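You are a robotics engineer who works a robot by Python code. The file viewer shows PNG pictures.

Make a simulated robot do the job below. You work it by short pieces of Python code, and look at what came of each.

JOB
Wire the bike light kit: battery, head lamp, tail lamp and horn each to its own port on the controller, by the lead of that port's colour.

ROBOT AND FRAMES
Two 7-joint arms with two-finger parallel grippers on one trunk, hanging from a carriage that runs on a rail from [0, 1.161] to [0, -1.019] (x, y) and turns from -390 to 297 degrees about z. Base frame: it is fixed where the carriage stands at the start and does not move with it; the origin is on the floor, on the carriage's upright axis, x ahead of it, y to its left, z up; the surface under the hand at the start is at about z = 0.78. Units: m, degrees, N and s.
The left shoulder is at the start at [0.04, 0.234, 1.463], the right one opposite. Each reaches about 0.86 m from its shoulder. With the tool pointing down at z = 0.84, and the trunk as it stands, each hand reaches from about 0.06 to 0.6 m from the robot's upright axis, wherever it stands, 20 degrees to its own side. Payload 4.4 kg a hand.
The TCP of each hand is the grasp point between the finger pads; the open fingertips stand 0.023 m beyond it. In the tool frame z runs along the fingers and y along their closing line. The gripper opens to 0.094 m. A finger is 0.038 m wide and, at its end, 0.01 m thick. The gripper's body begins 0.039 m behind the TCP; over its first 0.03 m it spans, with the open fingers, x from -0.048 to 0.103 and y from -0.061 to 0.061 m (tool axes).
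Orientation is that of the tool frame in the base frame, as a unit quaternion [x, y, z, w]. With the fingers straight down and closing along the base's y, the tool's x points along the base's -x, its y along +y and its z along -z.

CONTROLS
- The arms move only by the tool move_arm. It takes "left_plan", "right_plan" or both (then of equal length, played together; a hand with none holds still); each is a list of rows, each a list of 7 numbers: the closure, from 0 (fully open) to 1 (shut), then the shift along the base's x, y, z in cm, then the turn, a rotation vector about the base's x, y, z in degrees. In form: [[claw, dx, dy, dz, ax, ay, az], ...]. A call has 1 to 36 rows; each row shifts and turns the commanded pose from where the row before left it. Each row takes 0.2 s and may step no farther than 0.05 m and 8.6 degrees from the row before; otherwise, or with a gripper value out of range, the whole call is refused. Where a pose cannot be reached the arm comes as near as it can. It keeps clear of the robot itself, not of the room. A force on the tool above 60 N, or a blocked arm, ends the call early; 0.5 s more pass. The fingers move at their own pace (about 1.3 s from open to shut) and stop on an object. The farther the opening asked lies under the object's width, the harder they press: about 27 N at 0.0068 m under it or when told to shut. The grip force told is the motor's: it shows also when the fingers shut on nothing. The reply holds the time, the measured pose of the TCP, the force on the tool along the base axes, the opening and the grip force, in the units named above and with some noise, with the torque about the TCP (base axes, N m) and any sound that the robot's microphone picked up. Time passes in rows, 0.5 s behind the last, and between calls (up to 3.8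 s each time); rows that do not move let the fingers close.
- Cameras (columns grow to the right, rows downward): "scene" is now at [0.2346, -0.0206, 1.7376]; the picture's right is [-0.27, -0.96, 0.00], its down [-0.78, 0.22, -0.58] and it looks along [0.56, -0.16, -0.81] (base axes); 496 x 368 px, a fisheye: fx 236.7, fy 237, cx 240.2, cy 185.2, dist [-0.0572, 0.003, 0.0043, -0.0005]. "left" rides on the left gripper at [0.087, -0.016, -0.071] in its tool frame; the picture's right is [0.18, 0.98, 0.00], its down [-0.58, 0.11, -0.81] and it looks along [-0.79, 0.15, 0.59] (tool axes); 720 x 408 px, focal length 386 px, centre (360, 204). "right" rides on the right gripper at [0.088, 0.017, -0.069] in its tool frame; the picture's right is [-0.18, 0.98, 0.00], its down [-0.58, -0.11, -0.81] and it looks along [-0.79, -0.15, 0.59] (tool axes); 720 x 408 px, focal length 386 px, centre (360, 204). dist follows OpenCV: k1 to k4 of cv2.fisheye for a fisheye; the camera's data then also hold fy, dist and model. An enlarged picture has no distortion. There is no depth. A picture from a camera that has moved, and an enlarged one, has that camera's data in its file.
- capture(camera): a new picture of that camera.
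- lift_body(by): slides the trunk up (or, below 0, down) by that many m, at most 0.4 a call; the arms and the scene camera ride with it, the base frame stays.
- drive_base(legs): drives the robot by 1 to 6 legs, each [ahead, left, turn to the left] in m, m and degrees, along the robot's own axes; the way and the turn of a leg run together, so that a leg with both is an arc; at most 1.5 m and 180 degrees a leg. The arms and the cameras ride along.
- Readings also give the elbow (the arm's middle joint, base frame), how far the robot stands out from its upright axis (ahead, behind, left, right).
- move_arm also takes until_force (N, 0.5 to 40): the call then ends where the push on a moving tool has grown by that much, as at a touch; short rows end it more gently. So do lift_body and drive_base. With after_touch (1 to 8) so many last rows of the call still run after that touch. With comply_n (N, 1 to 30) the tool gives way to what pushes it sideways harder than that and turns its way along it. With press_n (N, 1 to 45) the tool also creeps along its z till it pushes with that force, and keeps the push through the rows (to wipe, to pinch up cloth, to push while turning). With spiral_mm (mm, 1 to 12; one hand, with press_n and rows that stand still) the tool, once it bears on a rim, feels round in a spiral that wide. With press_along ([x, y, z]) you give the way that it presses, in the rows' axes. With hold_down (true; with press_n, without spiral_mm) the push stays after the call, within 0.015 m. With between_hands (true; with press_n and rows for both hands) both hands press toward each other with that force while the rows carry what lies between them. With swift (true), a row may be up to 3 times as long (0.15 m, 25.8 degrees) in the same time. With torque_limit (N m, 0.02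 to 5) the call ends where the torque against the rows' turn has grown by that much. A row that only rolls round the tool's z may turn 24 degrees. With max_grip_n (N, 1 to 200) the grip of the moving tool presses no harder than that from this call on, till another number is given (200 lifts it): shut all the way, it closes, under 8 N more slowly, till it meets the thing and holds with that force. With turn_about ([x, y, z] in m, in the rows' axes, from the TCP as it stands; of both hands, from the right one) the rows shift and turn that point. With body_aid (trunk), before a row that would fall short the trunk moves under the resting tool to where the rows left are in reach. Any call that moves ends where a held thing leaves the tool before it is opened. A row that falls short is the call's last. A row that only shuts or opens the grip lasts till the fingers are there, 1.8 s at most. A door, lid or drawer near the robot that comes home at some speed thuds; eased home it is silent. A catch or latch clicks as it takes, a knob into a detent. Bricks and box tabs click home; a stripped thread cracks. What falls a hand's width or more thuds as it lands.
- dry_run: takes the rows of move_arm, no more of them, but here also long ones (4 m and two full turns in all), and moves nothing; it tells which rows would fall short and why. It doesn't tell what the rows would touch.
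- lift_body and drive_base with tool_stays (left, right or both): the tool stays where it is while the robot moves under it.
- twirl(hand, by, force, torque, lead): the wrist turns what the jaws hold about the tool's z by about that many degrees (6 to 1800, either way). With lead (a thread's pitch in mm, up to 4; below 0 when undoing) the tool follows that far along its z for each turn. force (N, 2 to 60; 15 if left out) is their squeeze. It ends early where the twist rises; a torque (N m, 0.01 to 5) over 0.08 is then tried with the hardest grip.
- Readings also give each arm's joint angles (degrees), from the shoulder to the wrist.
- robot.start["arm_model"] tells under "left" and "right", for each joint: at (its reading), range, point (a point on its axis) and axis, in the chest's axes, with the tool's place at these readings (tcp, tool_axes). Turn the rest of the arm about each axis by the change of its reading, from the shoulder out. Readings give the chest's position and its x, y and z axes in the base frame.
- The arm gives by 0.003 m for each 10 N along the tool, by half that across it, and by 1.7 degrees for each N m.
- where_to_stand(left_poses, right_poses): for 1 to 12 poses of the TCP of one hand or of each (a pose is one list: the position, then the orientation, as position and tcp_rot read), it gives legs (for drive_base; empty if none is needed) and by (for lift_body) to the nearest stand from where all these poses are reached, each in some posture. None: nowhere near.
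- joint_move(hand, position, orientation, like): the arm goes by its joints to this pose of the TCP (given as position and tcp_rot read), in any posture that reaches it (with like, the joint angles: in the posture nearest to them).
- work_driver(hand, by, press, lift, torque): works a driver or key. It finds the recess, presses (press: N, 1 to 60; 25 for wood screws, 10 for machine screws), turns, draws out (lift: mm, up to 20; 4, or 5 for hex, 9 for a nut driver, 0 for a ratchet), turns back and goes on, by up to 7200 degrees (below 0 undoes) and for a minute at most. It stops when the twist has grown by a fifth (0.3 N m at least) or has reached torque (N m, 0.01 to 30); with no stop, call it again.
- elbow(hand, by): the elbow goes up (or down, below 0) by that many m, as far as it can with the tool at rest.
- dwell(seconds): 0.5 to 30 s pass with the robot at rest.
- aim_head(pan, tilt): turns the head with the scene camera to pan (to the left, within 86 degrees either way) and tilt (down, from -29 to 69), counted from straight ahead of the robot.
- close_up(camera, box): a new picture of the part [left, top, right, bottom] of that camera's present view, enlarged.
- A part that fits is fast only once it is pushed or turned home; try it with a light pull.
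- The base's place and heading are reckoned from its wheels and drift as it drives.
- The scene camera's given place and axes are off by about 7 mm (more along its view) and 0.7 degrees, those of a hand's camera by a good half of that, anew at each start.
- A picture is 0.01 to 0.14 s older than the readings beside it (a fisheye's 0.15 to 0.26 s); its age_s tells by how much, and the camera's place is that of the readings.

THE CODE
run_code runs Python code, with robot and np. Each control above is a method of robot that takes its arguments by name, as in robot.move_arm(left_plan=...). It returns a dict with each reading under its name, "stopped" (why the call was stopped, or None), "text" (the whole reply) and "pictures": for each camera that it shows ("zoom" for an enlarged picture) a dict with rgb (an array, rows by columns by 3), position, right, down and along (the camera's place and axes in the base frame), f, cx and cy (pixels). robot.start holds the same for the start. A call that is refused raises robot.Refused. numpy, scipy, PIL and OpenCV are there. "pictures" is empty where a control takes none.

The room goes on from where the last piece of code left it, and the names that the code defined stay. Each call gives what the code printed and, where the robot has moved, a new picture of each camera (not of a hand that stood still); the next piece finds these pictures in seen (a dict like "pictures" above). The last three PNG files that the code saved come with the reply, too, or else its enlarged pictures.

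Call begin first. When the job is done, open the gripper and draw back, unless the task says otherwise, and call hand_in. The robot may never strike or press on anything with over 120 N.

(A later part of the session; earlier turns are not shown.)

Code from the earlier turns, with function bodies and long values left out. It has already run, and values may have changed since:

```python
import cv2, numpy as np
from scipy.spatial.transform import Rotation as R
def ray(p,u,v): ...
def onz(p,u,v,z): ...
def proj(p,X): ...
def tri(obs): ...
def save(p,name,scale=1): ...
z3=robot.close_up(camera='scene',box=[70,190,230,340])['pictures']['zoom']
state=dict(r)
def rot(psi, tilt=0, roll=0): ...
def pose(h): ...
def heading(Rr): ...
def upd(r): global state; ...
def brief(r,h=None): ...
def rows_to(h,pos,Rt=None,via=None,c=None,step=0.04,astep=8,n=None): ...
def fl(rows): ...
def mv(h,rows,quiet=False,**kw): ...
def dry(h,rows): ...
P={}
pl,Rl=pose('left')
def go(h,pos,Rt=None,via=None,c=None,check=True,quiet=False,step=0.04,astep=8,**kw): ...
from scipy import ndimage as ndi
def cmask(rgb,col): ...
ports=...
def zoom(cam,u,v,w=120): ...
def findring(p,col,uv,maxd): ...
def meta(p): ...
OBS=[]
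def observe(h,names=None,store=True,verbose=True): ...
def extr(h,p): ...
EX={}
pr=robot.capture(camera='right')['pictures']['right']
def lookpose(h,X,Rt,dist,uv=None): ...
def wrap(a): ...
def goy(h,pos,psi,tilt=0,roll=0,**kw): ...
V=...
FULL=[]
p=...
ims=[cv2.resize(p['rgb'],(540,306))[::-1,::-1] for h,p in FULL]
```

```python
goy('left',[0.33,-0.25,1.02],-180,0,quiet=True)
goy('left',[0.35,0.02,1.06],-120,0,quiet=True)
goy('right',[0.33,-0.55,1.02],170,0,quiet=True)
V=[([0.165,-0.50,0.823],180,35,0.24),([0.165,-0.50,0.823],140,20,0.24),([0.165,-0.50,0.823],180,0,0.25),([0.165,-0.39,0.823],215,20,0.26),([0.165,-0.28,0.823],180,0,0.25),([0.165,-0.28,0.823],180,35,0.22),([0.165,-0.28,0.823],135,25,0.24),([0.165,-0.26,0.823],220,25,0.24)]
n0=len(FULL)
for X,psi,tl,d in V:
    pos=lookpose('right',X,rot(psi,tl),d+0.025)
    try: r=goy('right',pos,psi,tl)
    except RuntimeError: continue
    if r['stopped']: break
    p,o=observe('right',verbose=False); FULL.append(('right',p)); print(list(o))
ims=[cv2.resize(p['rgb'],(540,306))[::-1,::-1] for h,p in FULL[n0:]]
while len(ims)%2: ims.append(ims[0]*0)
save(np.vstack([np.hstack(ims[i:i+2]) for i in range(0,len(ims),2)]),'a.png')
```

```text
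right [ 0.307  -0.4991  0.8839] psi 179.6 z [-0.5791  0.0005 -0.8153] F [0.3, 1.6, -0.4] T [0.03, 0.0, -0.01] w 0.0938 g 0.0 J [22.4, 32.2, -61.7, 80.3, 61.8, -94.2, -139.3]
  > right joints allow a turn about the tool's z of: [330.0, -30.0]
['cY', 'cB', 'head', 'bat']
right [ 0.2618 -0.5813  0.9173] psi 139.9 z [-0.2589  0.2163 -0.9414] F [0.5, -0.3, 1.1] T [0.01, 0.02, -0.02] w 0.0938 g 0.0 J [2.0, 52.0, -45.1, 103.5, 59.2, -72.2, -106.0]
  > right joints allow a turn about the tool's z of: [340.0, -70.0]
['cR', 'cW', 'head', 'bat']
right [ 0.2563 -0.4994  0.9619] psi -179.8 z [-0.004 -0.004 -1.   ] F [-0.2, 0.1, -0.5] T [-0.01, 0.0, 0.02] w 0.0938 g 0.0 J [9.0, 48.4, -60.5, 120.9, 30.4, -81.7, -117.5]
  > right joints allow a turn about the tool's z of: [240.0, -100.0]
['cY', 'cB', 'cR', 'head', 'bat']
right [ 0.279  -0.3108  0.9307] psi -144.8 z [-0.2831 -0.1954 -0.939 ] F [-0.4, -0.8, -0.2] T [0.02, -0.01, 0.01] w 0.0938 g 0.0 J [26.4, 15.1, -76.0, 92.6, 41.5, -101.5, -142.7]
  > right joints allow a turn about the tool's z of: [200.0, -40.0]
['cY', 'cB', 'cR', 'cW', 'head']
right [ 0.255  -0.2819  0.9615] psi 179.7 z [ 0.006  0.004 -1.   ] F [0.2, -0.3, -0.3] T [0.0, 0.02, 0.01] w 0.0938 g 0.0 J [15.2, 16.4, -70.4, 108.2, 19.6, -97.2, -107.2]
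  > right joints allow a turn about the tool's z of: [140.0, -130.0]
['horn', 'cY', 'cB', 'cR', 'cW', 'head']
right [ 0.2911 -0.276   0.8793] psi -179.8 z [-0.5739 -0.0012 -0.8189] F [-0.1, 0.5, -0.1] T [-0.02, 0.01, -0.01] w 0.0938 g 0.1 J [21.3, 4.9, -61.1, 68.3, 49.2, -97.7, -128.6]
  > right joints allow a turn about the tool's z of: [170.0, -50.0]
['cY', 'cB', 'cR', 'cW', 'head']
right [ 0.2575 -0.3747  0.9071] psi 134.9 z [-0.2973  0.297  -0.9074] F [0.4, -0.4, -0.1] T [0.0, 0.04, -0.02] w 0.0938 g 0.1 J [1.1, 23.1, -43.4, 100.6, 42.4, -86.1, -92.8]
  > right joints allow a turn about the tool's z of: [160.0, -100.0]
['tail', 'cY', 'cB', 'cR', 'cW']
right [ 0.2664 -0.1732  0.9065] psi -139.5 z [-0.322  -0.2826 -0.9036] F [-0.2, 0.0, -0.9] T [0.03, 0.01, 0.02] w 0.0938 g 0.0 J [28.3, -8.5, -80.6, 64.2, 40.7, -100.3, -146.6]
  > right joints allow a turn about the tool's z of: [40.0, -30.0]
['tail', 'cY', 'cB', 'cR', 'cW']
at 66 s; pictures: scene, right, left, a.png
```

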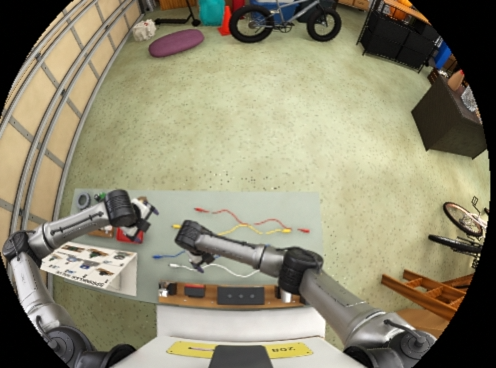

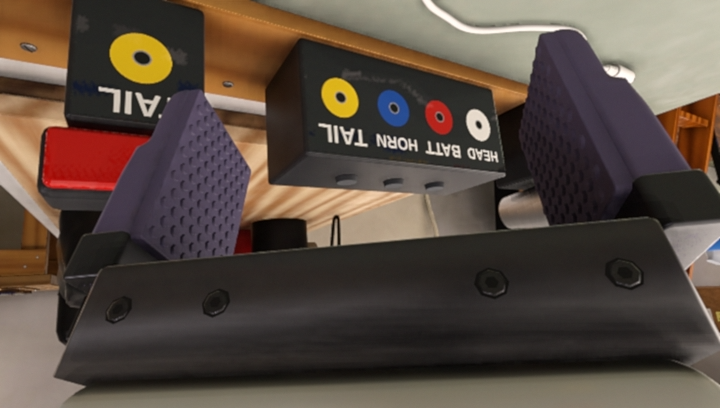

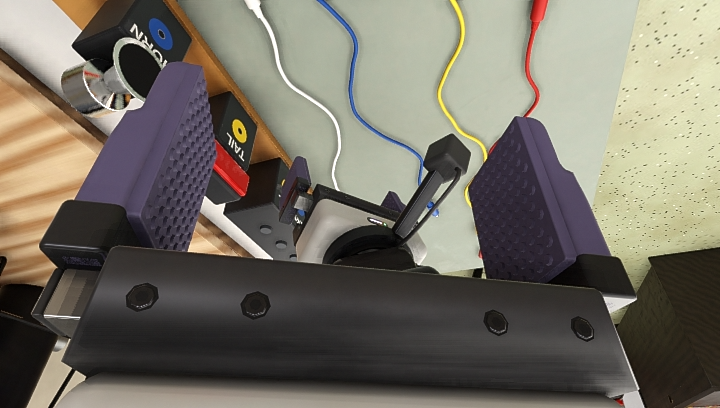

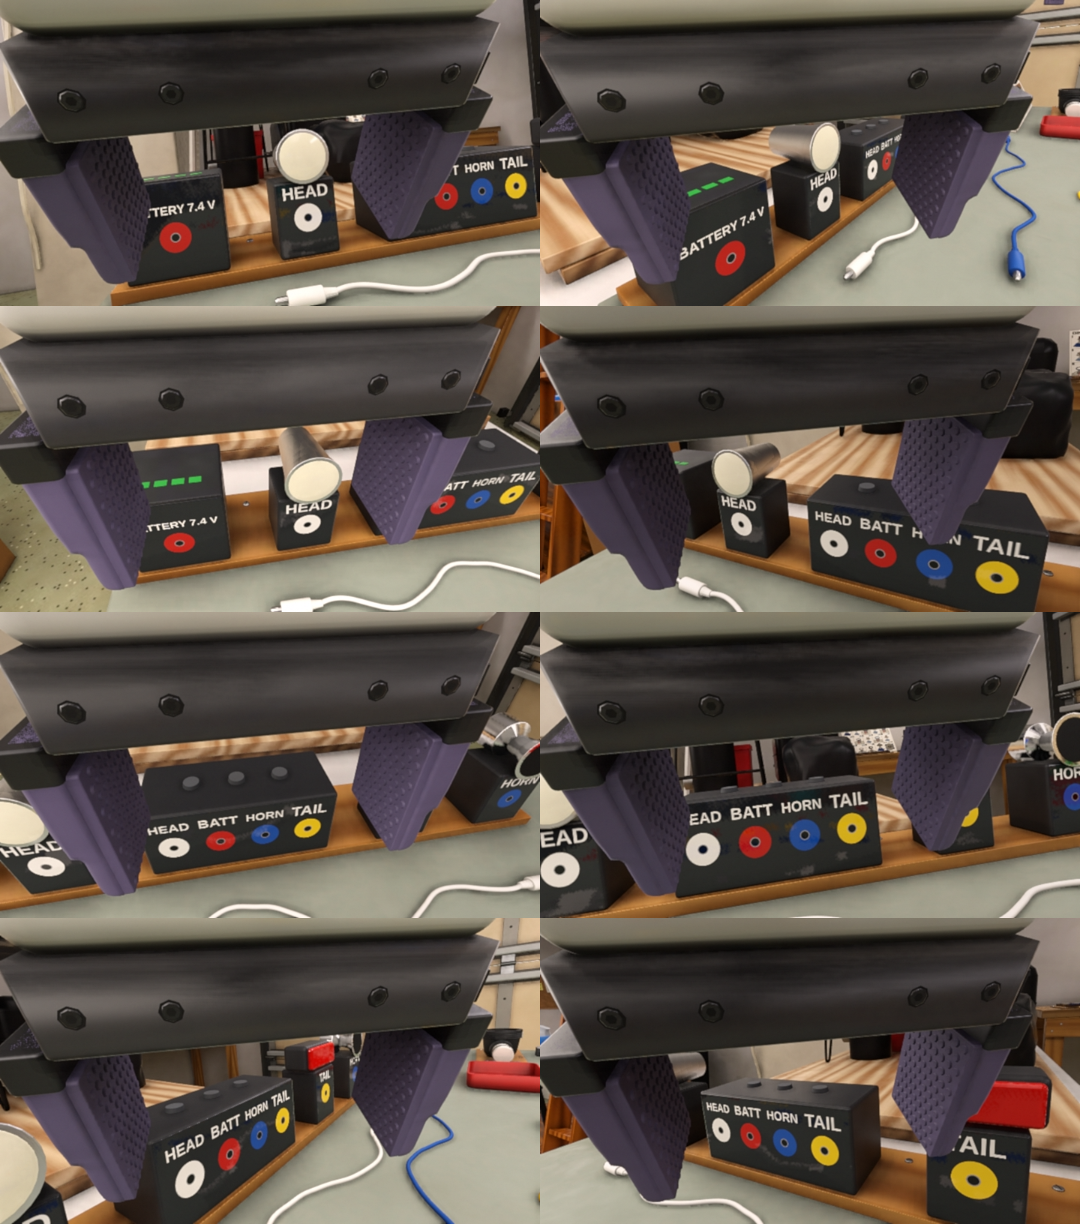

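```python
goy('right',[0.33,-0.30,1.0],180,10,quiet=True)
goy('right',[0.33,-0.58,1.06],120,0,quiet=True)
from scipy.optimize import least_squares
names=list(ports)
def corr(p,c):
    q=dict(p); Rc=np.array([p['right'],p['down'],p['along']]).T
    U,_,Vt=np.linalg.svd(Rc);Rc=U@Vt
    q['position']=np.array(p['position'])+Rc@c[:3]
    Rn=Rc@R.from_rotvec(c[3:6]).as_matrix()
    q['right'],q['down'],q['along']=Rn.T
    if len(c)>6: q['f']=p['f']*(1+c[6])
    return q
def res(x,full=False):
    C={'left':x[:7],'right':x[7:14]};X=x[14:].reshape(-1,3);out=[]
    for o in OBS:
        q=corr(o['cam'],C[o['h']]);Xp=X[names.index(o['n'])]
        e=(proj(q,Xp)-o['uv'])/q['f']*((Xp-q['position'])@q['along'])*1000
        out+=list(e)
    if full: return np.array(out).reshape(-1,2)
    for h in C: out+=list(C[h][:3]/0.004*0.3)+list(C[h][3:6]/0.007*0.3)+[C[h][6]/0.003*0.3]
    return np.array(out)
x0=np.r_[np.zeros(14),np.ravel([ports[n][0] for n in names])]
sol=least_squares(res,x0,x_scale=0.001,loss='soft_l1',f_scale=0.5)
x=sol.x;CC={'left':x[:7],'right':x[7:14]}
print(CC)
for n,X in zip(names,x[14:].reshape(-1,3)): print(n,X)
e=res(x,True);print('rms mm',np.sqrt((e**2).mean(0)))
ts=sorted(set((o['h'],o['t']) for o in OBS))
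for t in ts:
    idx=[i for i,o in enumerate(OBS) if (o['h'],o['t'])==t]; print(t,e[idx].mean(0),e[idx].std(0))
J=sol.jac;cov=np.linalg.inv(J.T@J)*0.3**2;print(np.sqrt(np.diag(cov))*1000)
```

```text
{'left': array([ 0.0018,  0.0011, -0.0039,  0.0042, -0.0047, -0.0055, -0.0007]), 'right': array([-0.0018,  0.0093,  0.0033,  0.0078, -0.0039, -0.0008,  0.0017])}
horn [ 0.1665 -0.0039  0.8286]
tail [ 0.166  -0.1186  0.8281]
cY [ 0.1662 -0.2238  0.8279]
cB [ 0.1661 -0.2638  0.8282]
cR [ 0.1658 -0.3039  0.8281]
cW [ 0.1655 -0.3441  0.828 ]
head [ 0.165  -0.4441  0.8278]
bat [ 0.1652 -0.5591  0.8283]
rms mm [0.7345 0.7227]
('left', 29.9) [-0.4675 -0.2188] [0.1642 0.1121]
('left', 31.1) [ 0.9551 -0.3643] [0.5149 0.3901]
('left', 33.0) [ 0.2256 -0.2814] [0.2772 0.0766]
('left', 35.4) [0.3814 0.6372] [0.3434 0.1785]
('left', 37.2) [-0.9767  0.2646] [0.2555 0.5501]
('left', 38.7) [-0.1824 -0.3459] [0.2982 0.1118]
('left', 40.5) [ 0.0714 -0.1165] [0.1344 0.3725]
('left', 43.2) [0.4001 0.9508] [0.3704 0.0961]
('right', 51.7) [0.5767 1.4808] [0.2869 0.358 ]
('right', 53.5) [-0.7828 -0.6382] [0.1705 0.4525]
('right', 55.5) [ 0.2796 -0.4537] [0.2629 0.0702]
('right', 57.3) [-0.4892 -0.7644] [0.1505 0.1079]
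('right', 59.2) [0.4523 0.3332] [0.2481 0.4474]
('right', 61.4) [0.3927 0.4501] [0.212  0.2863]
('right', 63.3) [-1.7366 -0.8429] [0.319  0.6722]
('right', 66.0) [0.1259 0.8596] [0.4042 0.1871]
[0.5312 0.6763 0.6938 1.8617 1.4647 0.8587 2.7008 0.5293 0.6843 0.7494
 2.0647 1.4075 1.0684 2.9463 0.3296 0.3088 0.436  0.3069 0.3091 0.427
 0.2327 0.2856 0.4237 0.2092 0.2839 0.4311 0.215  0.2973 0.4129 0.2434
 0.3207 0.4212 0.2679 0.3482 0.4278 0.5718 0.3997 0.7054]
at 70 s; pictures: scene, right
```

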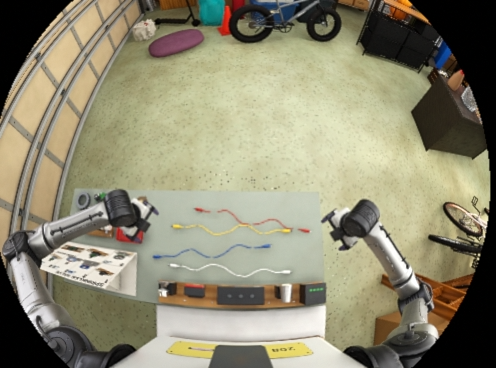

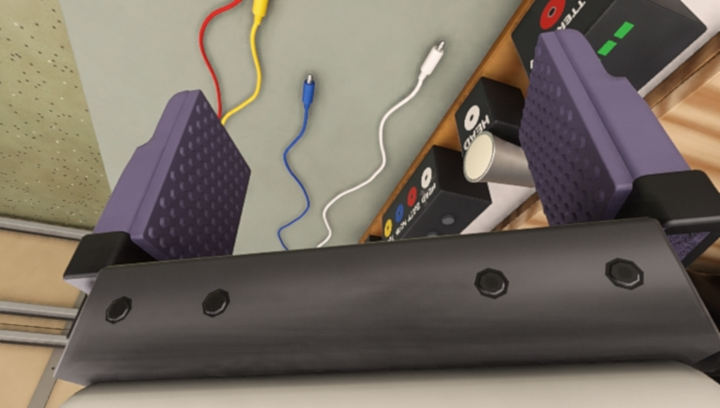

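```python
for i in range(3):
    p=robot.capture(camera='left')['pictures']['left']; print(p['position'],p['along'],p['right'])
for i in range(5):
    r=upd(robot.dwell(seconds=0.5)); p=robot.capture(camera='left')['pictures']['left']; print(r['left_position'],r['left_tcp_rot'],r['left_joint angles'],p['position'],p['along'],r['chest position'])
for n,X in zip(names,x[14:].reshape(-1,3)): ports[n]=(X.copy(),ports[n][1])
def cp(h,p): return corr(p,CC[h])
ims=[]
for i in [0,1,7,8]:
    h,p=FULL[i]; ims.append(p['rgb'])
save(np.vstack([np.hstack(ims[:2]),np.hstack(ims[2:])]),'a.png')
```

```text
[0.3796 0.1025 1.1289] [-0.2698 -0.7623 -0.5884] [ 0.9429 -0.3331 -0.0009]
[0.3796 0.1025 1.1289] [-0.2698 -0.7623 -0.5884] [ 0.9429 -0.3331 -0.0009]
[0.3796 0.1025 1.1289] [-0.2698 -0.7623 -0.5884] [ 0.9429 -0.3331 -0.0009]
[0.3493, 0.0199, 1.0592] [0.866, 0.499, -0.003, 0.001] [42.7, 63.6, -78.9, 121.6, 55.4, -74.4, -59.2] [0.3796 0.1024 1.1289] [-0.2699 -0.7622 -0.5884] [-0.0004, -0.2775, 1.4633]
[0.3494, 0.0198, 1.0592] [0.866, 0.499, -0.003, 0.001] [42.7, 63.6, -78.9, 121.6, 55.4, -74.4, -59.2] [0.3796 0.1023 1.1288] [-0.27   -0.7622 -0.5883] [-0.0004, -0.2776, 1.4633]
[0.3493, 0.0198, 1.0592] [0.866, 0.499, -0.003, 0.001] [42.7, 63.6, -78.9, 121.6, 55.4, -74.4, -59.2] [0.3796 0.1023 1.1288] [-0.27   -0.7622 -0.5883] [-0.0004, -0.2776, 1.4633]
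[0.3494, 0.0198, 1.0592] [0.866, 0.499, -0.003, 0.001] [42.7, 63.6, -78.9, 121.6, 55.4, -74.4, -59.2] [0.3796 0.1023 1.1288] [-0.2699 -0.7622 -0.5884] [-0.0004, -0.2776, 1.4633]
[0.3493, 0.0199, 1.0592] [0.866, 0.499, -0.003, 0.001] [42.7, 63.6, -78.9, 121.6, 55.4, -74.4, -59.2] [0.3796 0.1023 1.1288] [-0.2699 -0.7622 -0.5884] [-0.0004, -0.2776, 1.4633]
at 73 s; pictures: scene, a.png
```

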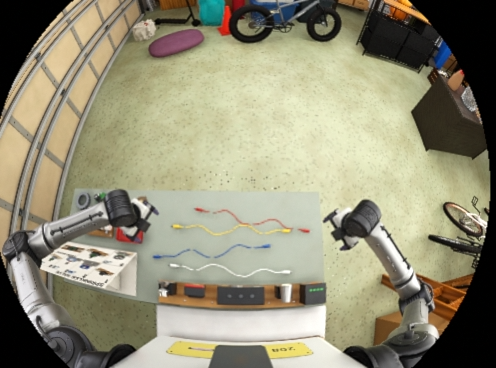

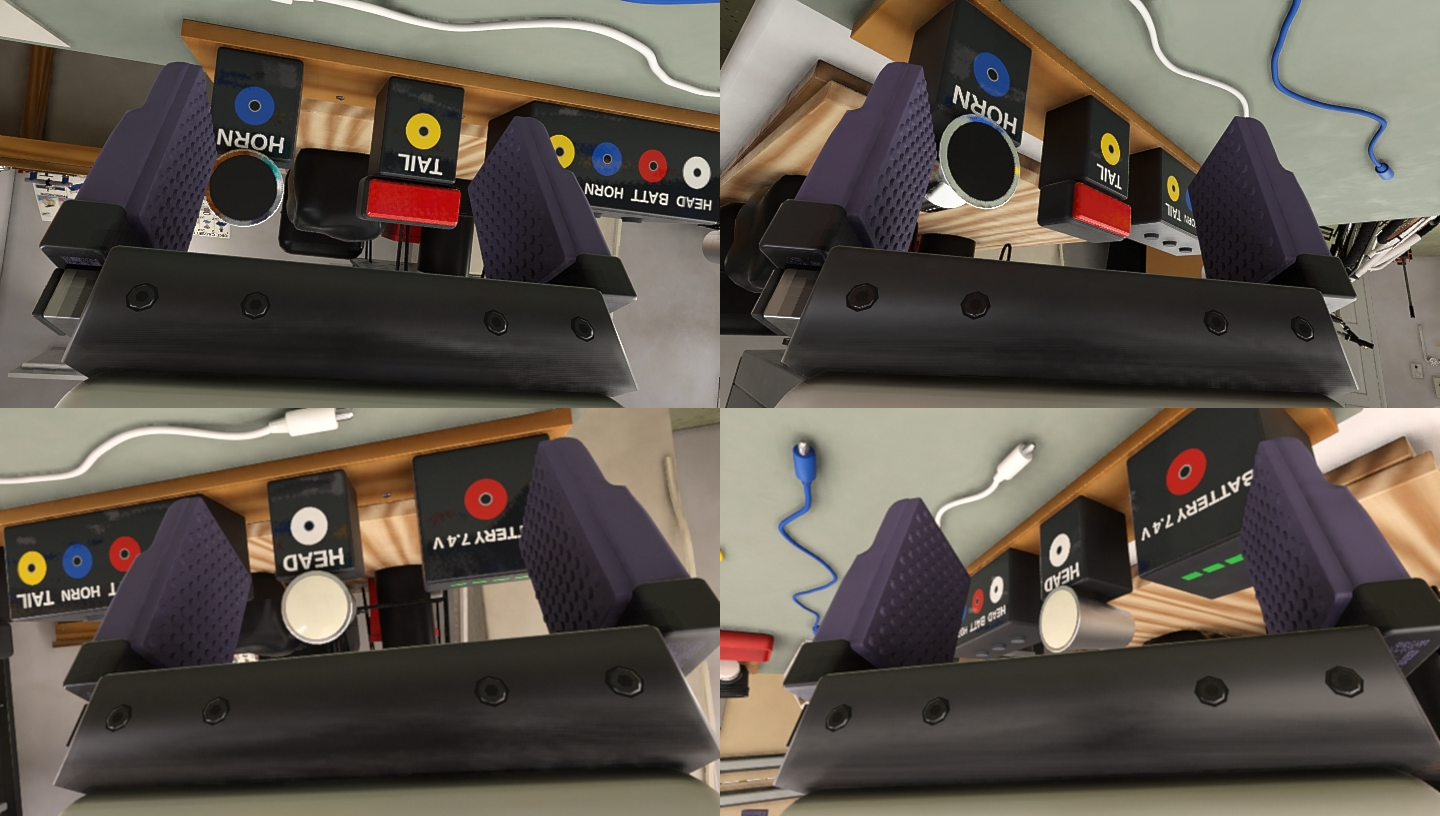

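```python
F=[cp(h,p) for h,p in FULL]
print('head lamp centre',tri([(F[7],317,199),(F[8],338,210)]))
print('head lamp top',tri([(F[7],319,236),(F[8],335,243)]))
print('horn centre',tri([(F[0],246,188),(F[1],261,161)]))
print('horn top',tri([(F[0],243,226),(F[1],262,208)]))
print('tail top a',tri([(F[0],368,219),(F[1],352,217)]))
print('tail top b',tri([(F[0],459,228),(F[1],409,239)]))
print('bat top',tri([(F[7],424,182),(F[8],416,151)]))
print('white tip',tri([(F[7],353,6),(F[8],313,36)]))
print('white rear',tri([(F[7],288,17),(F[8],283,63)]))
print('board corner',tri([(F[0],184,20),(F[1],190,-20)]))
```

```text
head lamp centre (array([ 0.1676, -0.4433,  0.8825]), [array([-0.3,  1. ]), array([ 0.2, -0.9])])
head lamp top (array([ 0.1712, -0.4429,  0.907 ]), [array([-0.3,  1. ]), array([ 0.3, -1. ])])
horn centre (array([ 0.1677, -0.0043,  0.8823]), [array([-0.1, -0.3]), array([0.1, 0.4])])
horn top (array([ 0.1716, -0.0062,  0.9072]), [array([0.3, 0.8]), array([-0.2, -1.1])])
tail top a (array([ 0.1604, -0.0868,  0.8923]), [array([-0.6, -1.9]), array([0.5, 2. ])])
tail top b (array([ 0.1625, -0.1533,  0.8926]), [array([0. , 0.1]), array([-0. , -0.1])])
bat top (array([ 0.1678, -0.518 ,  0.8736]), [array([ 4.5, -9.6]), array([-2.9, 11.1])])
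white tip (array([ 0.2153, -0.4873,  0.7852]), [array([-0.5,  1.2]), array([-0. , -1.1])])
white rear (array([ 0.217 , -0.4517,  0.7847]), [array([-0.1,  0.3]), array([ 0. , -0.3])])
board corner (array([0.1478, 0.0468, 0.7806]), [array([ 7.4, 12.4]), array([ -2.1, -17.8])])
at 73 s; pictures: none, as the robot has not moved
```

```python
pf=cp('right',P['fing2'])
def toolplane(p,u,v,pt,Rt,axis,val):
    o,d=ray(p,u,v); o=Rt.inv().apply(o-pt); d=Rt.inv().apply(d)
    return o+d*(val-o[axis])/d[axis]
def fx(a,b): return 720-a/1.5,408-b/1.5
for n,(a,b),ys in [('cam low1',(770,246),[-0.028,-0.004]),('cam low2',(812,244),[-0.028,-0.004]),('cam far',(836,205),[-0.028,-0.004]),('body front',(636,343),[0.05]),('body back',(449,369),[0.05]),('white front',(625,265),[0.05]),('box',(382,357),[0.0,0.02]),('box top',(374,245),[0,0.02]),('finger f',(653,594),[0.05]),('finger b',(478,414),[0.055]),('carr f',(631,388),[0.06]),('carr b',(474,411),[0.06]),('bracket',(625,185),[0.0])]:
    print(n,[toolplane(pf,*fx(a,b),pl,Rl,1,y) for y in ys])
# look at each other: right camera on the left gripper's -x side
goy('left',[0.35,-0.12,1.06],-90,0)
goy('right',[0.35,-0.33,1.07],90,42)
```

```text
cam low1 [array([ 0.0891, -0.028 , -0.0685]), array([ 0.0819, -0.004 , -0.0662])]
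cam low2 [array([ 0.1053, -0.028 , -0.067 ]), array([ 0.097 , -0.004 , -0.0648])]
cam far [array([ 0.1178, -0.028 , -0.0804]), array([ 0.1086, -0.004 , -0.0772])]
body front [array([ 0.0226,  0.05  , -0.0396])]
body back [array([-0.0288,  0.05  , -0.0403])]
white front [array([ 0.0229,  0.05  , -0.0613])]
box [array([-0.052 ,  0.    , -0.0482]), array([-0.0496,  0.02  , -0.0473])]
box top [array([-0.0515,  0.    , -0.0842]), array([-0.0492,  0.02  , -0.0811])]
finger f [array([0.017 , 0.05  , 0.0237])]
finger b [array([-0.0223,  0.055 , -0.0277])]
carr f [array([ 0.0181,  0.06  , -0.0282])]
carr b [array([-0.0231,  0.06  , -0.0288])]
bracket [array([ 0.0341,  0.    , -0.0933])]
left [ 0.3509 -0.1207  1.0591] psi -89.5 z [-0.0014  0.0042 -1.    ] F [-0.5, -0.2, -0.1] T [-0.01, 0.02, 0.0] w 0.0942 g 0.1 J [40.2, 42.1, -75.5, 121.2, 48.8, -90.7, -15.4]
  > left joints allow a turn about the tool's z of: [190.0, -220.0]
right [ 0.3515 -0.3311  1.0701] psi 89.8 z [-0.0032  0.6751 -0.7377] F [-0.9, -0.3, 0.1] T [-0.02, 0.01, 0.02] w 0.0938 g 0.1 J [2.0, 15.8, -25.9, 117.0, 51.3, -86.0, -52.1]
  > right joints allow a turn about the tool's z of: [110.0, -140.0]
at 76 s; pictures: scene, right, left
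```

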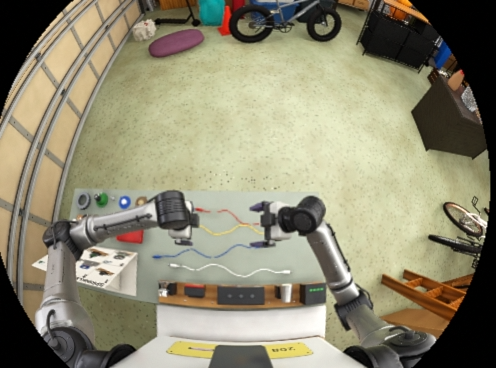

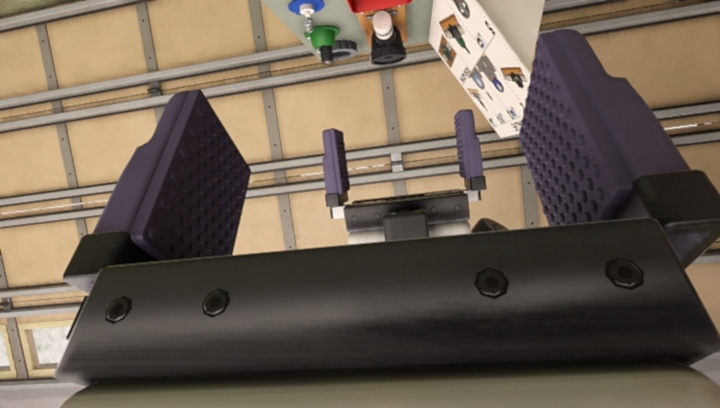

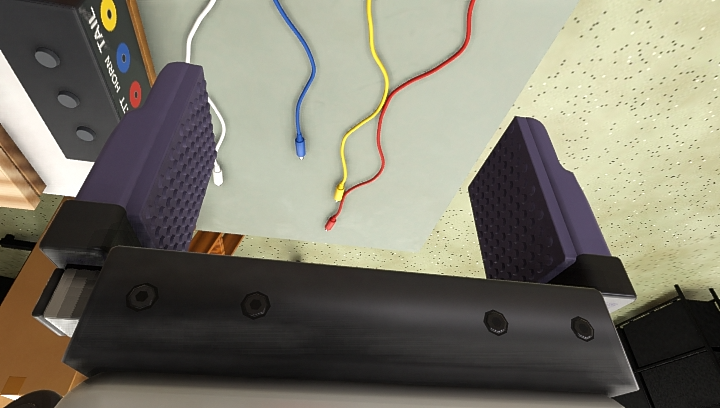

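```python
goy('right',[0.35,-0.33,1.10],90,48)
z=robot.close_up(camera='right',box=[280,0,540,230])['pictures']['zoom']; P['back']=z
pl2,Rl2=pose('left'); pb=cp('right',z)
im=z['rgb'].copy()
for y in np.arange(-0.06,0.061,0.02):
    for zz in [0.023,-0.039,-0.048,-0.08]:
        xx=-0.048 if zz<-0.04 else -0.025 if zz<0 else -0.019
        u,v=proj(pb,pl2+Rl2.apply([xx,y,zz])); cv2.circle(im,(int(u),int(v)),2,(255,255,0),-1)
save(im[::-1,::-1],'a.png',1.5)
```

```text
right [ 0.3487 -0.3296  1.1006] psi 90.1 z [ 0.0047  0.7408 -0.6717] F [-0.8, -0.2, -0.7] T [0.01, 0.04, -0.04] w 0.0938 g 0.1 J [1.6, 15.3, -23.2, 120.4, 55.9, -86.5, -52.0]
  > right joints allow a turn about the tool's z of: [110.0, -140.0]
at 77 s; pictures: scene, right, a.png
```

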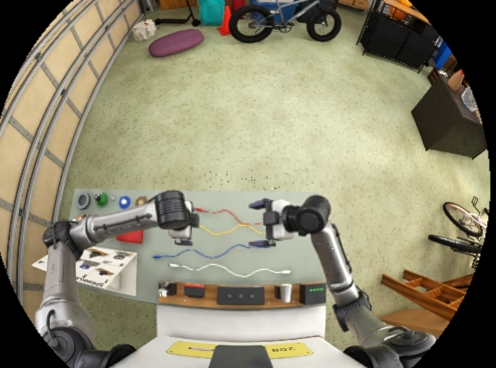

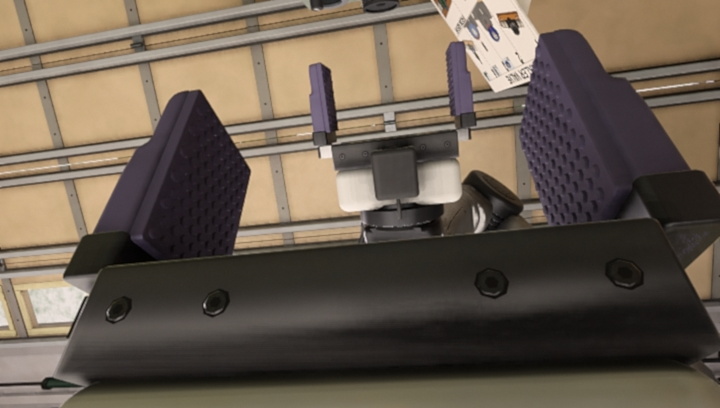

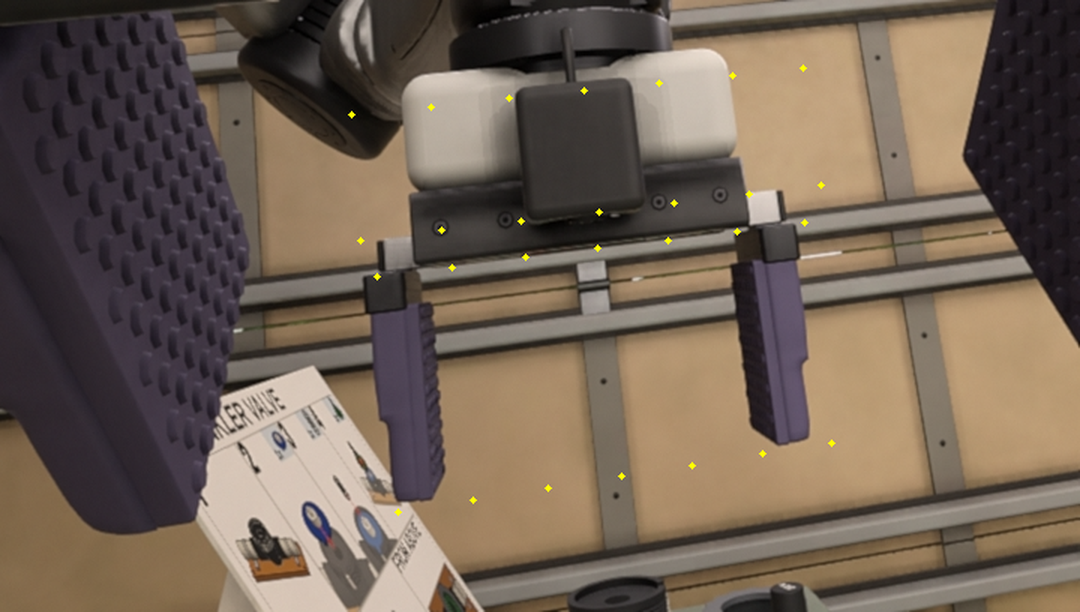

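```python
goy('right',[0.35,-0.45,1.08],90,0,quiet=True)
goy('left',[0.38,0.05,1.15],-90,0,quiet=True)
s=robot.close_up(camera='scene',box=[20,180,180,320])['pictures']['zoom']; P['s4']=s
s2=P['s2']
for n,uv in dict(redLtip=(133,93),redLrear=(150,96),yelLtip=(85,129),yelLrear=(103,128),bluLtip=(39,194),bluLrear=(58,193),whLtip=(73,208),whLrear=(92,209),whRtip=(323,221),whRrear=(304,219),bluRtip=(281,163),bluRrear=(263,165),yelRtip=(318,135),yelRrear=(301,134),redRtip=(356,138),redRrear=(339,136),tabR=(371,62),tabR2=(394,245)).items():
    print(n,onz(s2,*uv,0.787))
```

```text
redLtip [ 0.4771 -0.0894  0.787 ]
redLrear [ 0.4702 -0.1273  0.787 ]
yelLtip [0.3976 0.0078 0.787 ]
yelLrear [ 0.3997 -0.0305  0.787 ]
bluLtip [0.2655 0.0868 0.787 ]
bluLrear [0.2674 0.0484 0.787 ]
whLtip [0.2387 0.0145 0.787 ]
whLrear [ 0.2368 -0.0239  0.787 ]
whRtip [ 0.2138 -0.4857  0.787 ]
whRrear [ 0.2176 -0.4482  0.787 ]
bluRtip [ 0.3262 -0.4081  0.787 ]
bluRrear [ 0.3222 -0.3705  0.787 ]
yelRtip [ 0.3842 -0.4901  0.787 ]
yelRrear [ 0.3864 -0.454   0.787 ]
redRtip [ 0.3777 -0.5703  0.787 ]
redRrear [ 0.382  -0.5346  0.787 ]
tabR [ 0.5489 -0.6241  0.787 ]
tabR2 [ 0.1701 -0.6205  0.787 ]
at 80 s; pictures: scene, right, left, 227_zoom.png
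```

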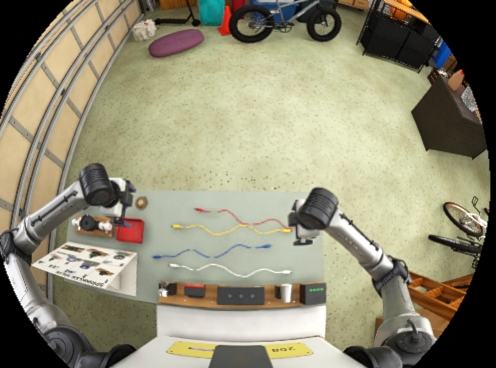

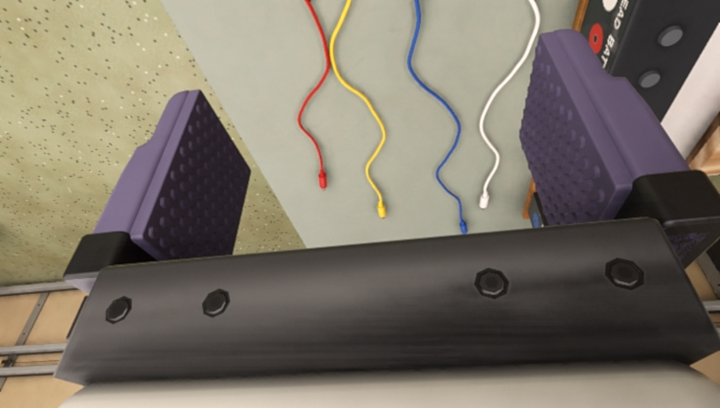

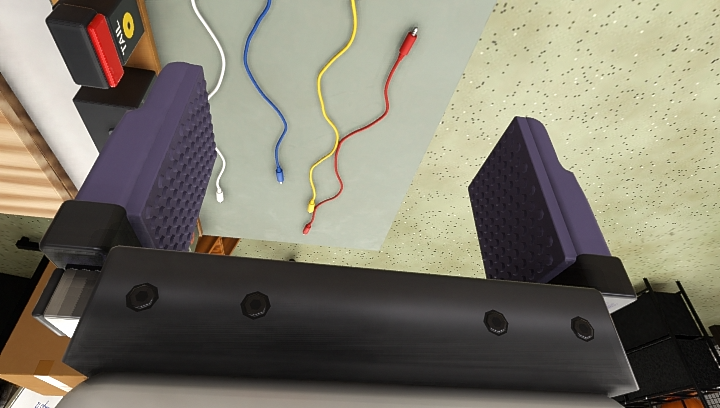

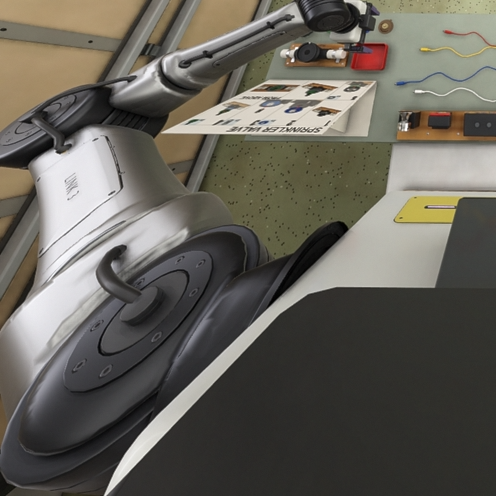

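```python
print('sign top far',tri([(P['s4'],163,133),(z3,87,374)]))
print('sign top near',onz(P['s4'],322,136,1.08), 'base',onz(P['s4'],376,80,0.78),onz(P['s4'],368,136,0.78))
def PQ(pos,Rr): return [float(a) for a in pos]+[float(a) for a in Rr.as_quat()]
print(robot.where_to_stand(right_poses=[PQ([0.237,-0.03,0.804],rot(90)),PQ([0.20,-0.344,0.845],rot(180))])['text'])
print(state['left_elbow'],state['right_elbow'])
```

```text
sign top far (array([0.1282, 0.5828, 1.0381]), [array([-0.5,  0.7]), array([ 0.3, -1.7])])
sign top near [0.1284 0.1328 1.08  ] base [0.2803 0.1634 0.78  ] [0.0858 0.158  0.78  ]
legs: []
by: -0.3
[0.1637, 0.3011, 1.3553] [0.161, -0.7009, 1.1626]
at 80 s; pictures: scene
```

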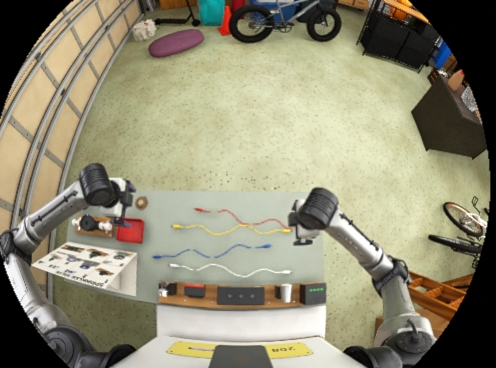

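```python
r=upd(robot.drive_base(legs=[[0,0.2,0]])); print(state['robot x, y, heading'],r['stopped'])
goy('right',[0.27,-0.09,0.95],90,0,c=0.0)
dry('right',rows_to('right',[0.237,-0.03,0.804],rot(90)))
```

```text
[-0.0011, -0.0772, -0.2] None
right [ 0.2688 -0.0942  0.9493] psi 89.8 z [ 0.0014 -0.0014 -1.    ] F [0.5, 0.2, 0.8] T [0.0, -0.04, 0.0] w 0.0938 g 0.1 J [12.6, 16.7, -65.4, 106.2, 18.3, -96.0, -23.0]
  > right joints allow a turn about the tool's z of: [130.0, -210.0]
every row is in reach
at 83 s; pictures: scene, right, left
```

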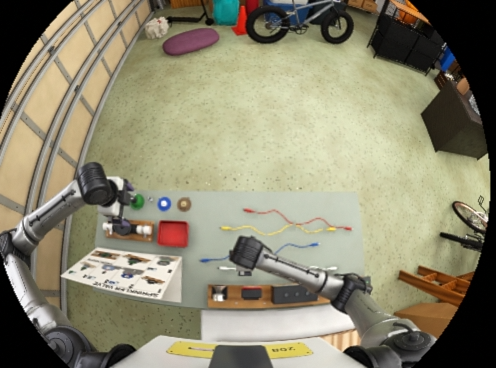

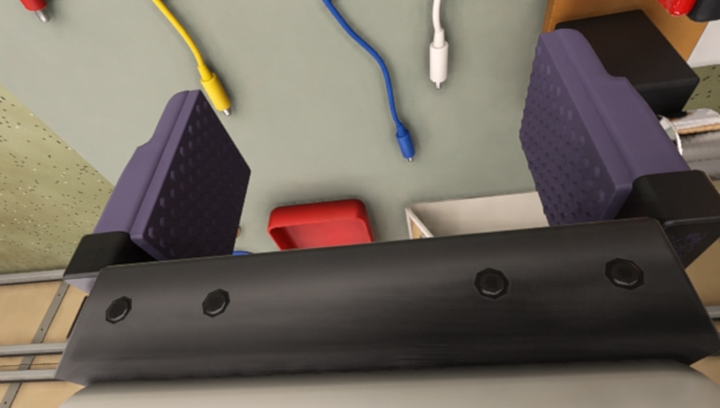

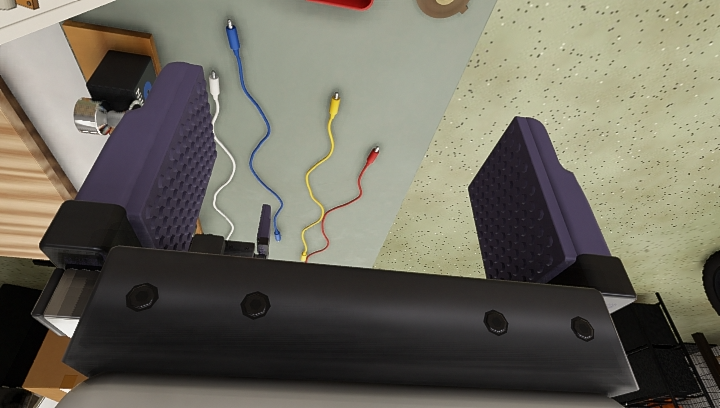

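```python
def zat(h,X,w=144):
    p=cp(h,robot.capture(camera=h)['pictures'][h]); u,v=proj(p,X)
    return cp(h,zoom(h,u,v,w))
Wl=np.array([0.2375,-0.008,0.787])
za=zat('right',Wl)
goy('right',[0.2375,-0.05,0.85],90,0,c=0.55)
zb=zat('right',Wl,w=200)
goy('right',[0.25,-0.06,0.87],65,20,c=0.55)
zc=zat('right',Wl,w=200)
save(za,'a.png');save(zb,'b.png');save(zc,'c.png')
```

```text
right [ 0.2387 -0.0497  0.849 ] psi 90.0 z [ 0.0057 -0.0057 -1.    ] F [-0.5, 0.9, -0.6] T [-0.01, 0.0, 0.0] w 0.0426 g 0.1 J [9.5, 8.9, -70.1, 85.4, 11.9, -80.7, -22.2]
  > right joints allow a turn about the tool's z of: [120.0, -210.0]
right [ 0.2502 -0.061   0.8709] psi 65.1 z [ 0.142   0.3125 -0.9393] F [-0.1, -0.8, 0.6] T [-0.01, 0.03, -0.02] w 0.0426 g 0.0 J [-0.1, 14.9, -58.5, 95.7, 10.6, -63.0, -7.6]
  > right joints allow a turn about the tool's z of: [100.0, -260.0]
at 86 s; pictures: scene, right, a.png, b.png, c.png
```

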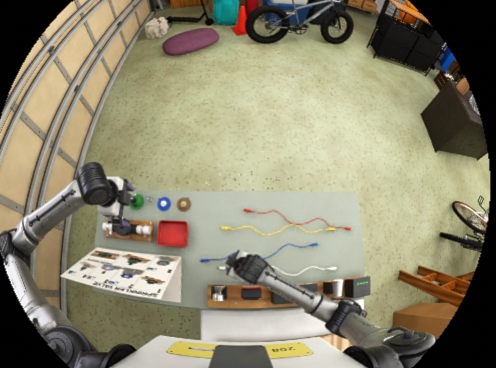

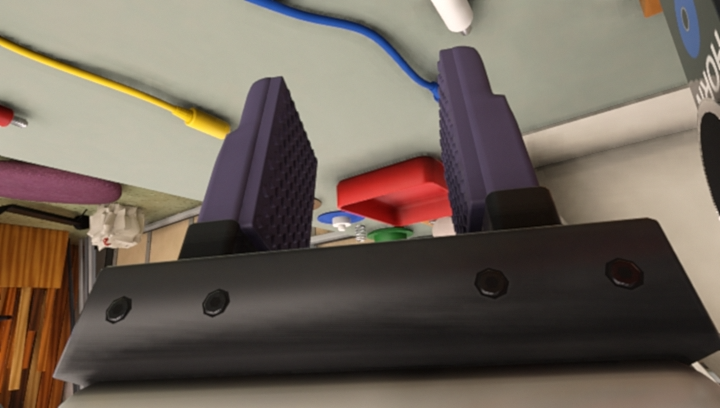

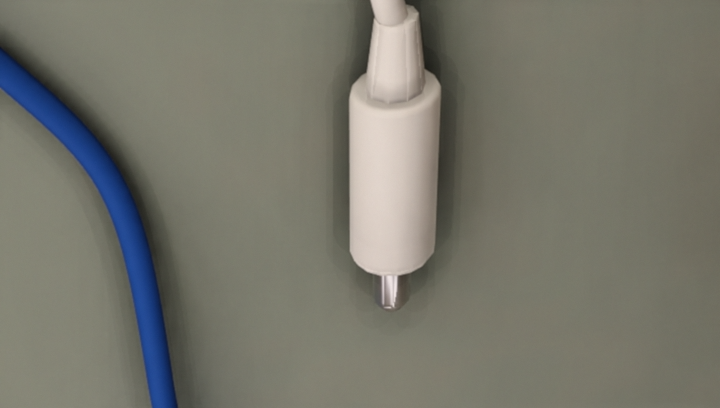

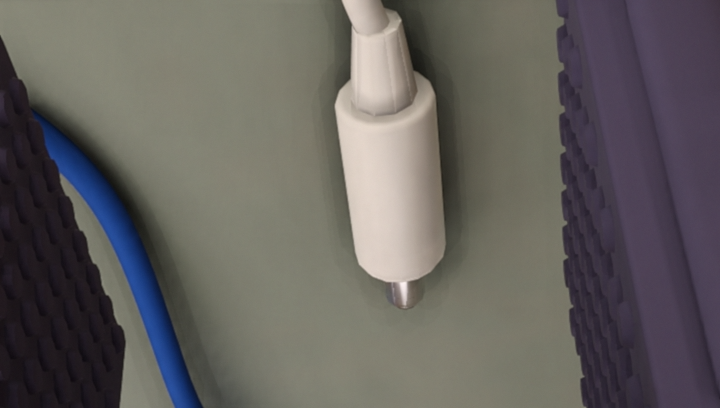

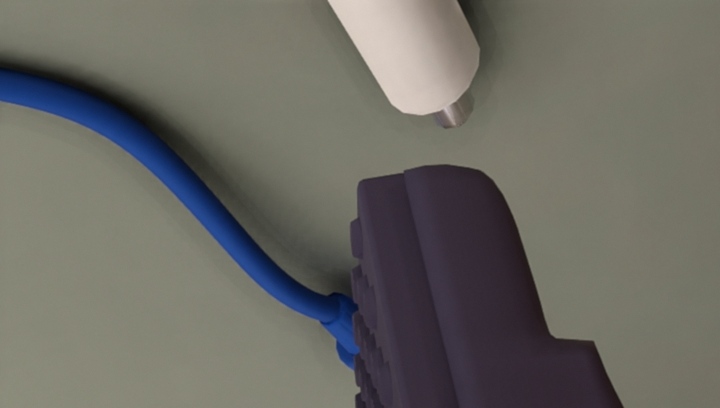

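```python
def projN(p,X):
    d=np.asarray(X)-p['position']; zc=d@p['along']
    return np.stack([p['cx']+p['f']*(d@p['right'])/zc,p['cy']+p['f']*(d@p['down'])/zc],-1)
TH=np.linspace(0,2*np.pi,36,endpoint=False)
def circ(c,a,r):
    e1=np.cross(a,[0.01,0.02,1]);e1/=np.linalg.norm(e1);e2=np.cross(a,e1)
    return c+r*(np.outer(np.cos(TH),e1)+np.outer(np.sin(TH),e2))
from scipy.spatial import ConvexHull
def hull(p,c0,c1,a,r0,r1):
    q=projN(p,np.vstack([circ(c0,a,r0),circ(c1,a,r1)])); return q[ConvexHull(q).vertices]
def sdist(poly,pts):
    A=poly;B=np.roll(poly,-1,0);E=B-A
    D=pts[:,None]-A[None];t=np.clip((D*E).sum(-1)/(E*E).sum(-1),0,1)
    d=np.linalg.norm(D-t[...,None]*E,axis=-1).min(1)
    ins=((E[None,:,0]*D[...,1]-E[None,:,1]*D[...,0])>=0).all(1)
    return np.where(ins,-d,d)
G=dict(r=0.007,L=0.026,Ls=0.012,r1=0.005,r2=0.0035,Lp=0.0095,rp=0.0025)
def plughulls(p,S,a,G=G):
    # S: shoulder centre, a: unit axis towards the tip
    return [hull(p,S,S-a*G['L'],a,G['r'],G['r']),hull(p,S-a*G['L'],S-a*(G['L']+G['Ls']),a,G['r1'],G['r2']),hull(p,S,S+a*(G['Lp']-0.001),a,G['rp'],G['rp'])]
def drawplug(p,S,a,im=None,col=(0,255,0)):
    im=p['rgb'].copy() if im is None else im
    for H in plughulls(p,S,a): cv2.polylines(im,[np.round((H-.5)*16).astype(np.int32)],True,col,1,cv2.LINE_AA,4)
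    return im
def pmask(rgb,col):
    if col=='white':
        f=rgb.astype(float); hsv=cv2.cvtColor(rgb,cv2.COLOR_RGB2HSV).astype(int)
        return (hsv[...,2]>140)&(f[...,0]>=f[...,1]*1.0)&(hsv[...,1]<60)
    hsv=cv2.cvtColor(rgb,cv2.COLOR_RGB2HSV).astype(int);H,S,V=hsv[...,0],hsv[...,1],hsv[...,2]
    if col=='yellow': return (H>15)&(H<35)&(S>140)&(V>70)
    if col=='blue': return (H>100)&(H<120)&(S>140)&(V>35)
    if col=='red': return ((H<8)|(H>172))&(S>150)&(V>50)
def contour(p,col,S,a):
    m=ndi.binary_fill_holes(ndi.binary_opening(pmask(p['rgb'],col),iterations=2))
    lab,n=ndi.label(m); u,v=proj(p,S-a*0.013)
    d,(iy,ix)=ndi.distance_transform_edt(~m,return_indices=True)
    v=int(np.clip(v,0,407));u=int(np.clip(u,0,719))
    k=lab[iy[v,u],ix[v,u]]
    cs,_=cv2.findContours((lab==k).astype(np.uint8),cv2.RETR_EXTERNAL,cv2.CHAIN_APPROX_NONE)
    c=max(cs,key=len)[:,0,:].astype(float)
    c=c[(c[:,0]>1)&(c[:,0]<718)&(c[:,1]>1)&(c[:,1]<406)]
    return c[::3]+.5
def adir(yaw,pitch=0):
    y,p_=np.radians(yaw),np.radians(pitch); return np.array([np.cos(y)*np.cos(p_),np.sin(y)*np.cos(p_),np.sin(p_)])
views=[za,zb,zc]; S0=np.array([0.2385,0.005,0.787])
cons=[contour(p,'white',S0,adir(88)) for p in views]
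def f(x):
    g=dict(G,r=x[4],L=x[5],Ls=x[6],r1=x[7],r2=x[8]);out=[]
    for i,(p,c) in enumerate(zip(views,cons)):
        Hs=plughulls(p,x[:3],adir(x[3]*1000),g)[:2]; off=x[9+2*i:11+2*i]*1000*7
        out+=list(np.minimum(sdist(Hs[0],c+off),sdist(Hs[1],c+off))+0.5)+list(off/7/0.7*5)
    return np.array(out)
x0=np.r_[S0,0.088,0.007,0.026,0.012,0.005,0.0035,np.zeros(6)]
s=least_squares(f,x0,loss='soft_l1',f_scale=5,x_scale=0.001); s=least_squares(f,s.x,loss='cauchy',f_scale=1.5,x_scale=0.001)
print(s.x); xw=s.x
G.update(r=xw[4],L=xw[5],Ls=xw[6],r1=xw[7],r2=xw[8])
ims=[drawplug(p,xw[:3],adir(xw[3]*1000)) for p in views]
for im,c in zip(ims,cons):
    for u,v in c: im[int(v),int(u)]=(255,0,0)
save(np.hstack([im[:,250:520] for im in ims]),'a.png',1.6)
```

```text
[ 0.2403  0.0281  0.7659  0.0863  0.0062  0.0292  0.0158  0.0041  0.0025
 -0.0069  0.01   -0.003   0.0048 -0.      0.0001]
at 86 s; pictures: a.png
```

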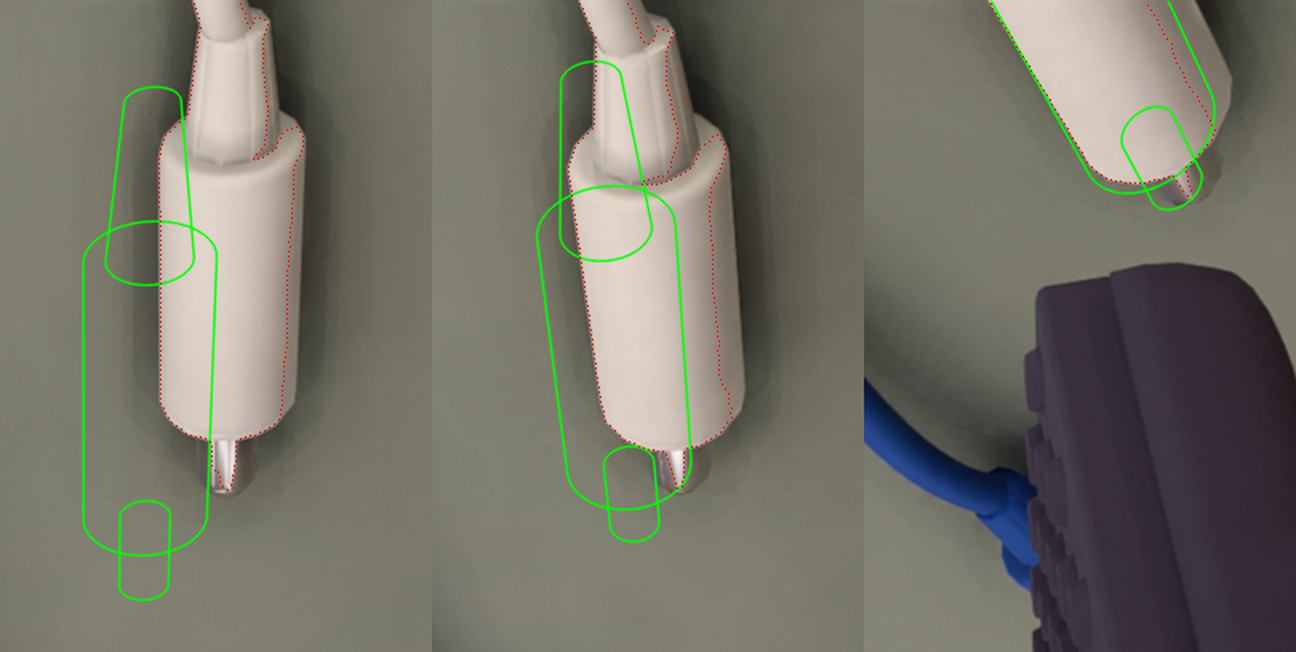

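```python
_pm=pmask
def pmask(rgb,col):
    if col=='white':
        f=cv2.GaussianBlur(rgb,(0,0),1.0).astype(float); hsv=cv2.cvtColor(rgb,cv2.COLOR_RGB2HSV).astype(int)
        return (hsv[...,1]<75)&(((f[...,0]-f[...,1]>5)&(hsv[...,2]>95))|(hsv[...,2]>185))
    return _pm(rgb,col)
G=dict(r=0.007,L=0.026,Ls=0.012,r1=0.005,r2=0.0035,Lp=0.0095,rp=0.0025)
cons=[contour(p,'white',S0,adir(88)) for p in views]
def f(x):
    g=dict(G,r=x[4],L=x[5],Ls=x[6],r1=x[7],r2=x[8]);out=[]
    for i,(p,c) in enumerate(zip(views,cons)):
        Hs=plughulls(p,x[:3],adir(x[3]*1000),g)[:2]; off=x[9+2*i:11+2*i]*1000*7
        d=np.minimum(sdist(Hs[0],c+off),sdist(Hs[1],c+off))+0.5
        out+=list(np.sign(d)*np.sqrt(sc**2*np.log1p((d/sc)**2)))+list(off/7/0.7*3)
    return np.array(out)
x0=np.r_[S0,0.088,0.007,0.026,0.012,0.005,0.0035,np.zeros(6)]
for sc in [10,3,1.5]:
    x0=least_squares(f,x0,x_scale=0.001).x
print(x0); xw=x0
G.update(r=xw[4],L=xw[5],Ls=xw[6],r1=xw[7],r2=xw[8])
ims=[drawplug(p,xw[:3],adir(xw[3]*1000)) for p in views]
for im,c in zip(ims,cons):
    for u,v in c: im[int(v),int(u)]=(255,0,0)
save(np.hstack([im[:,250:520] for im in ims]),'a.png',1.6)
```

```text
[ 0.2333  0.0017  0.7863  0.0878  0.006   0.0249  0.0108  0.0041  0.0028
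  0.0003  0.0007  0.0005  0.0003 -0.001  -0.0005]
at 86 s; pictures: a.png
```

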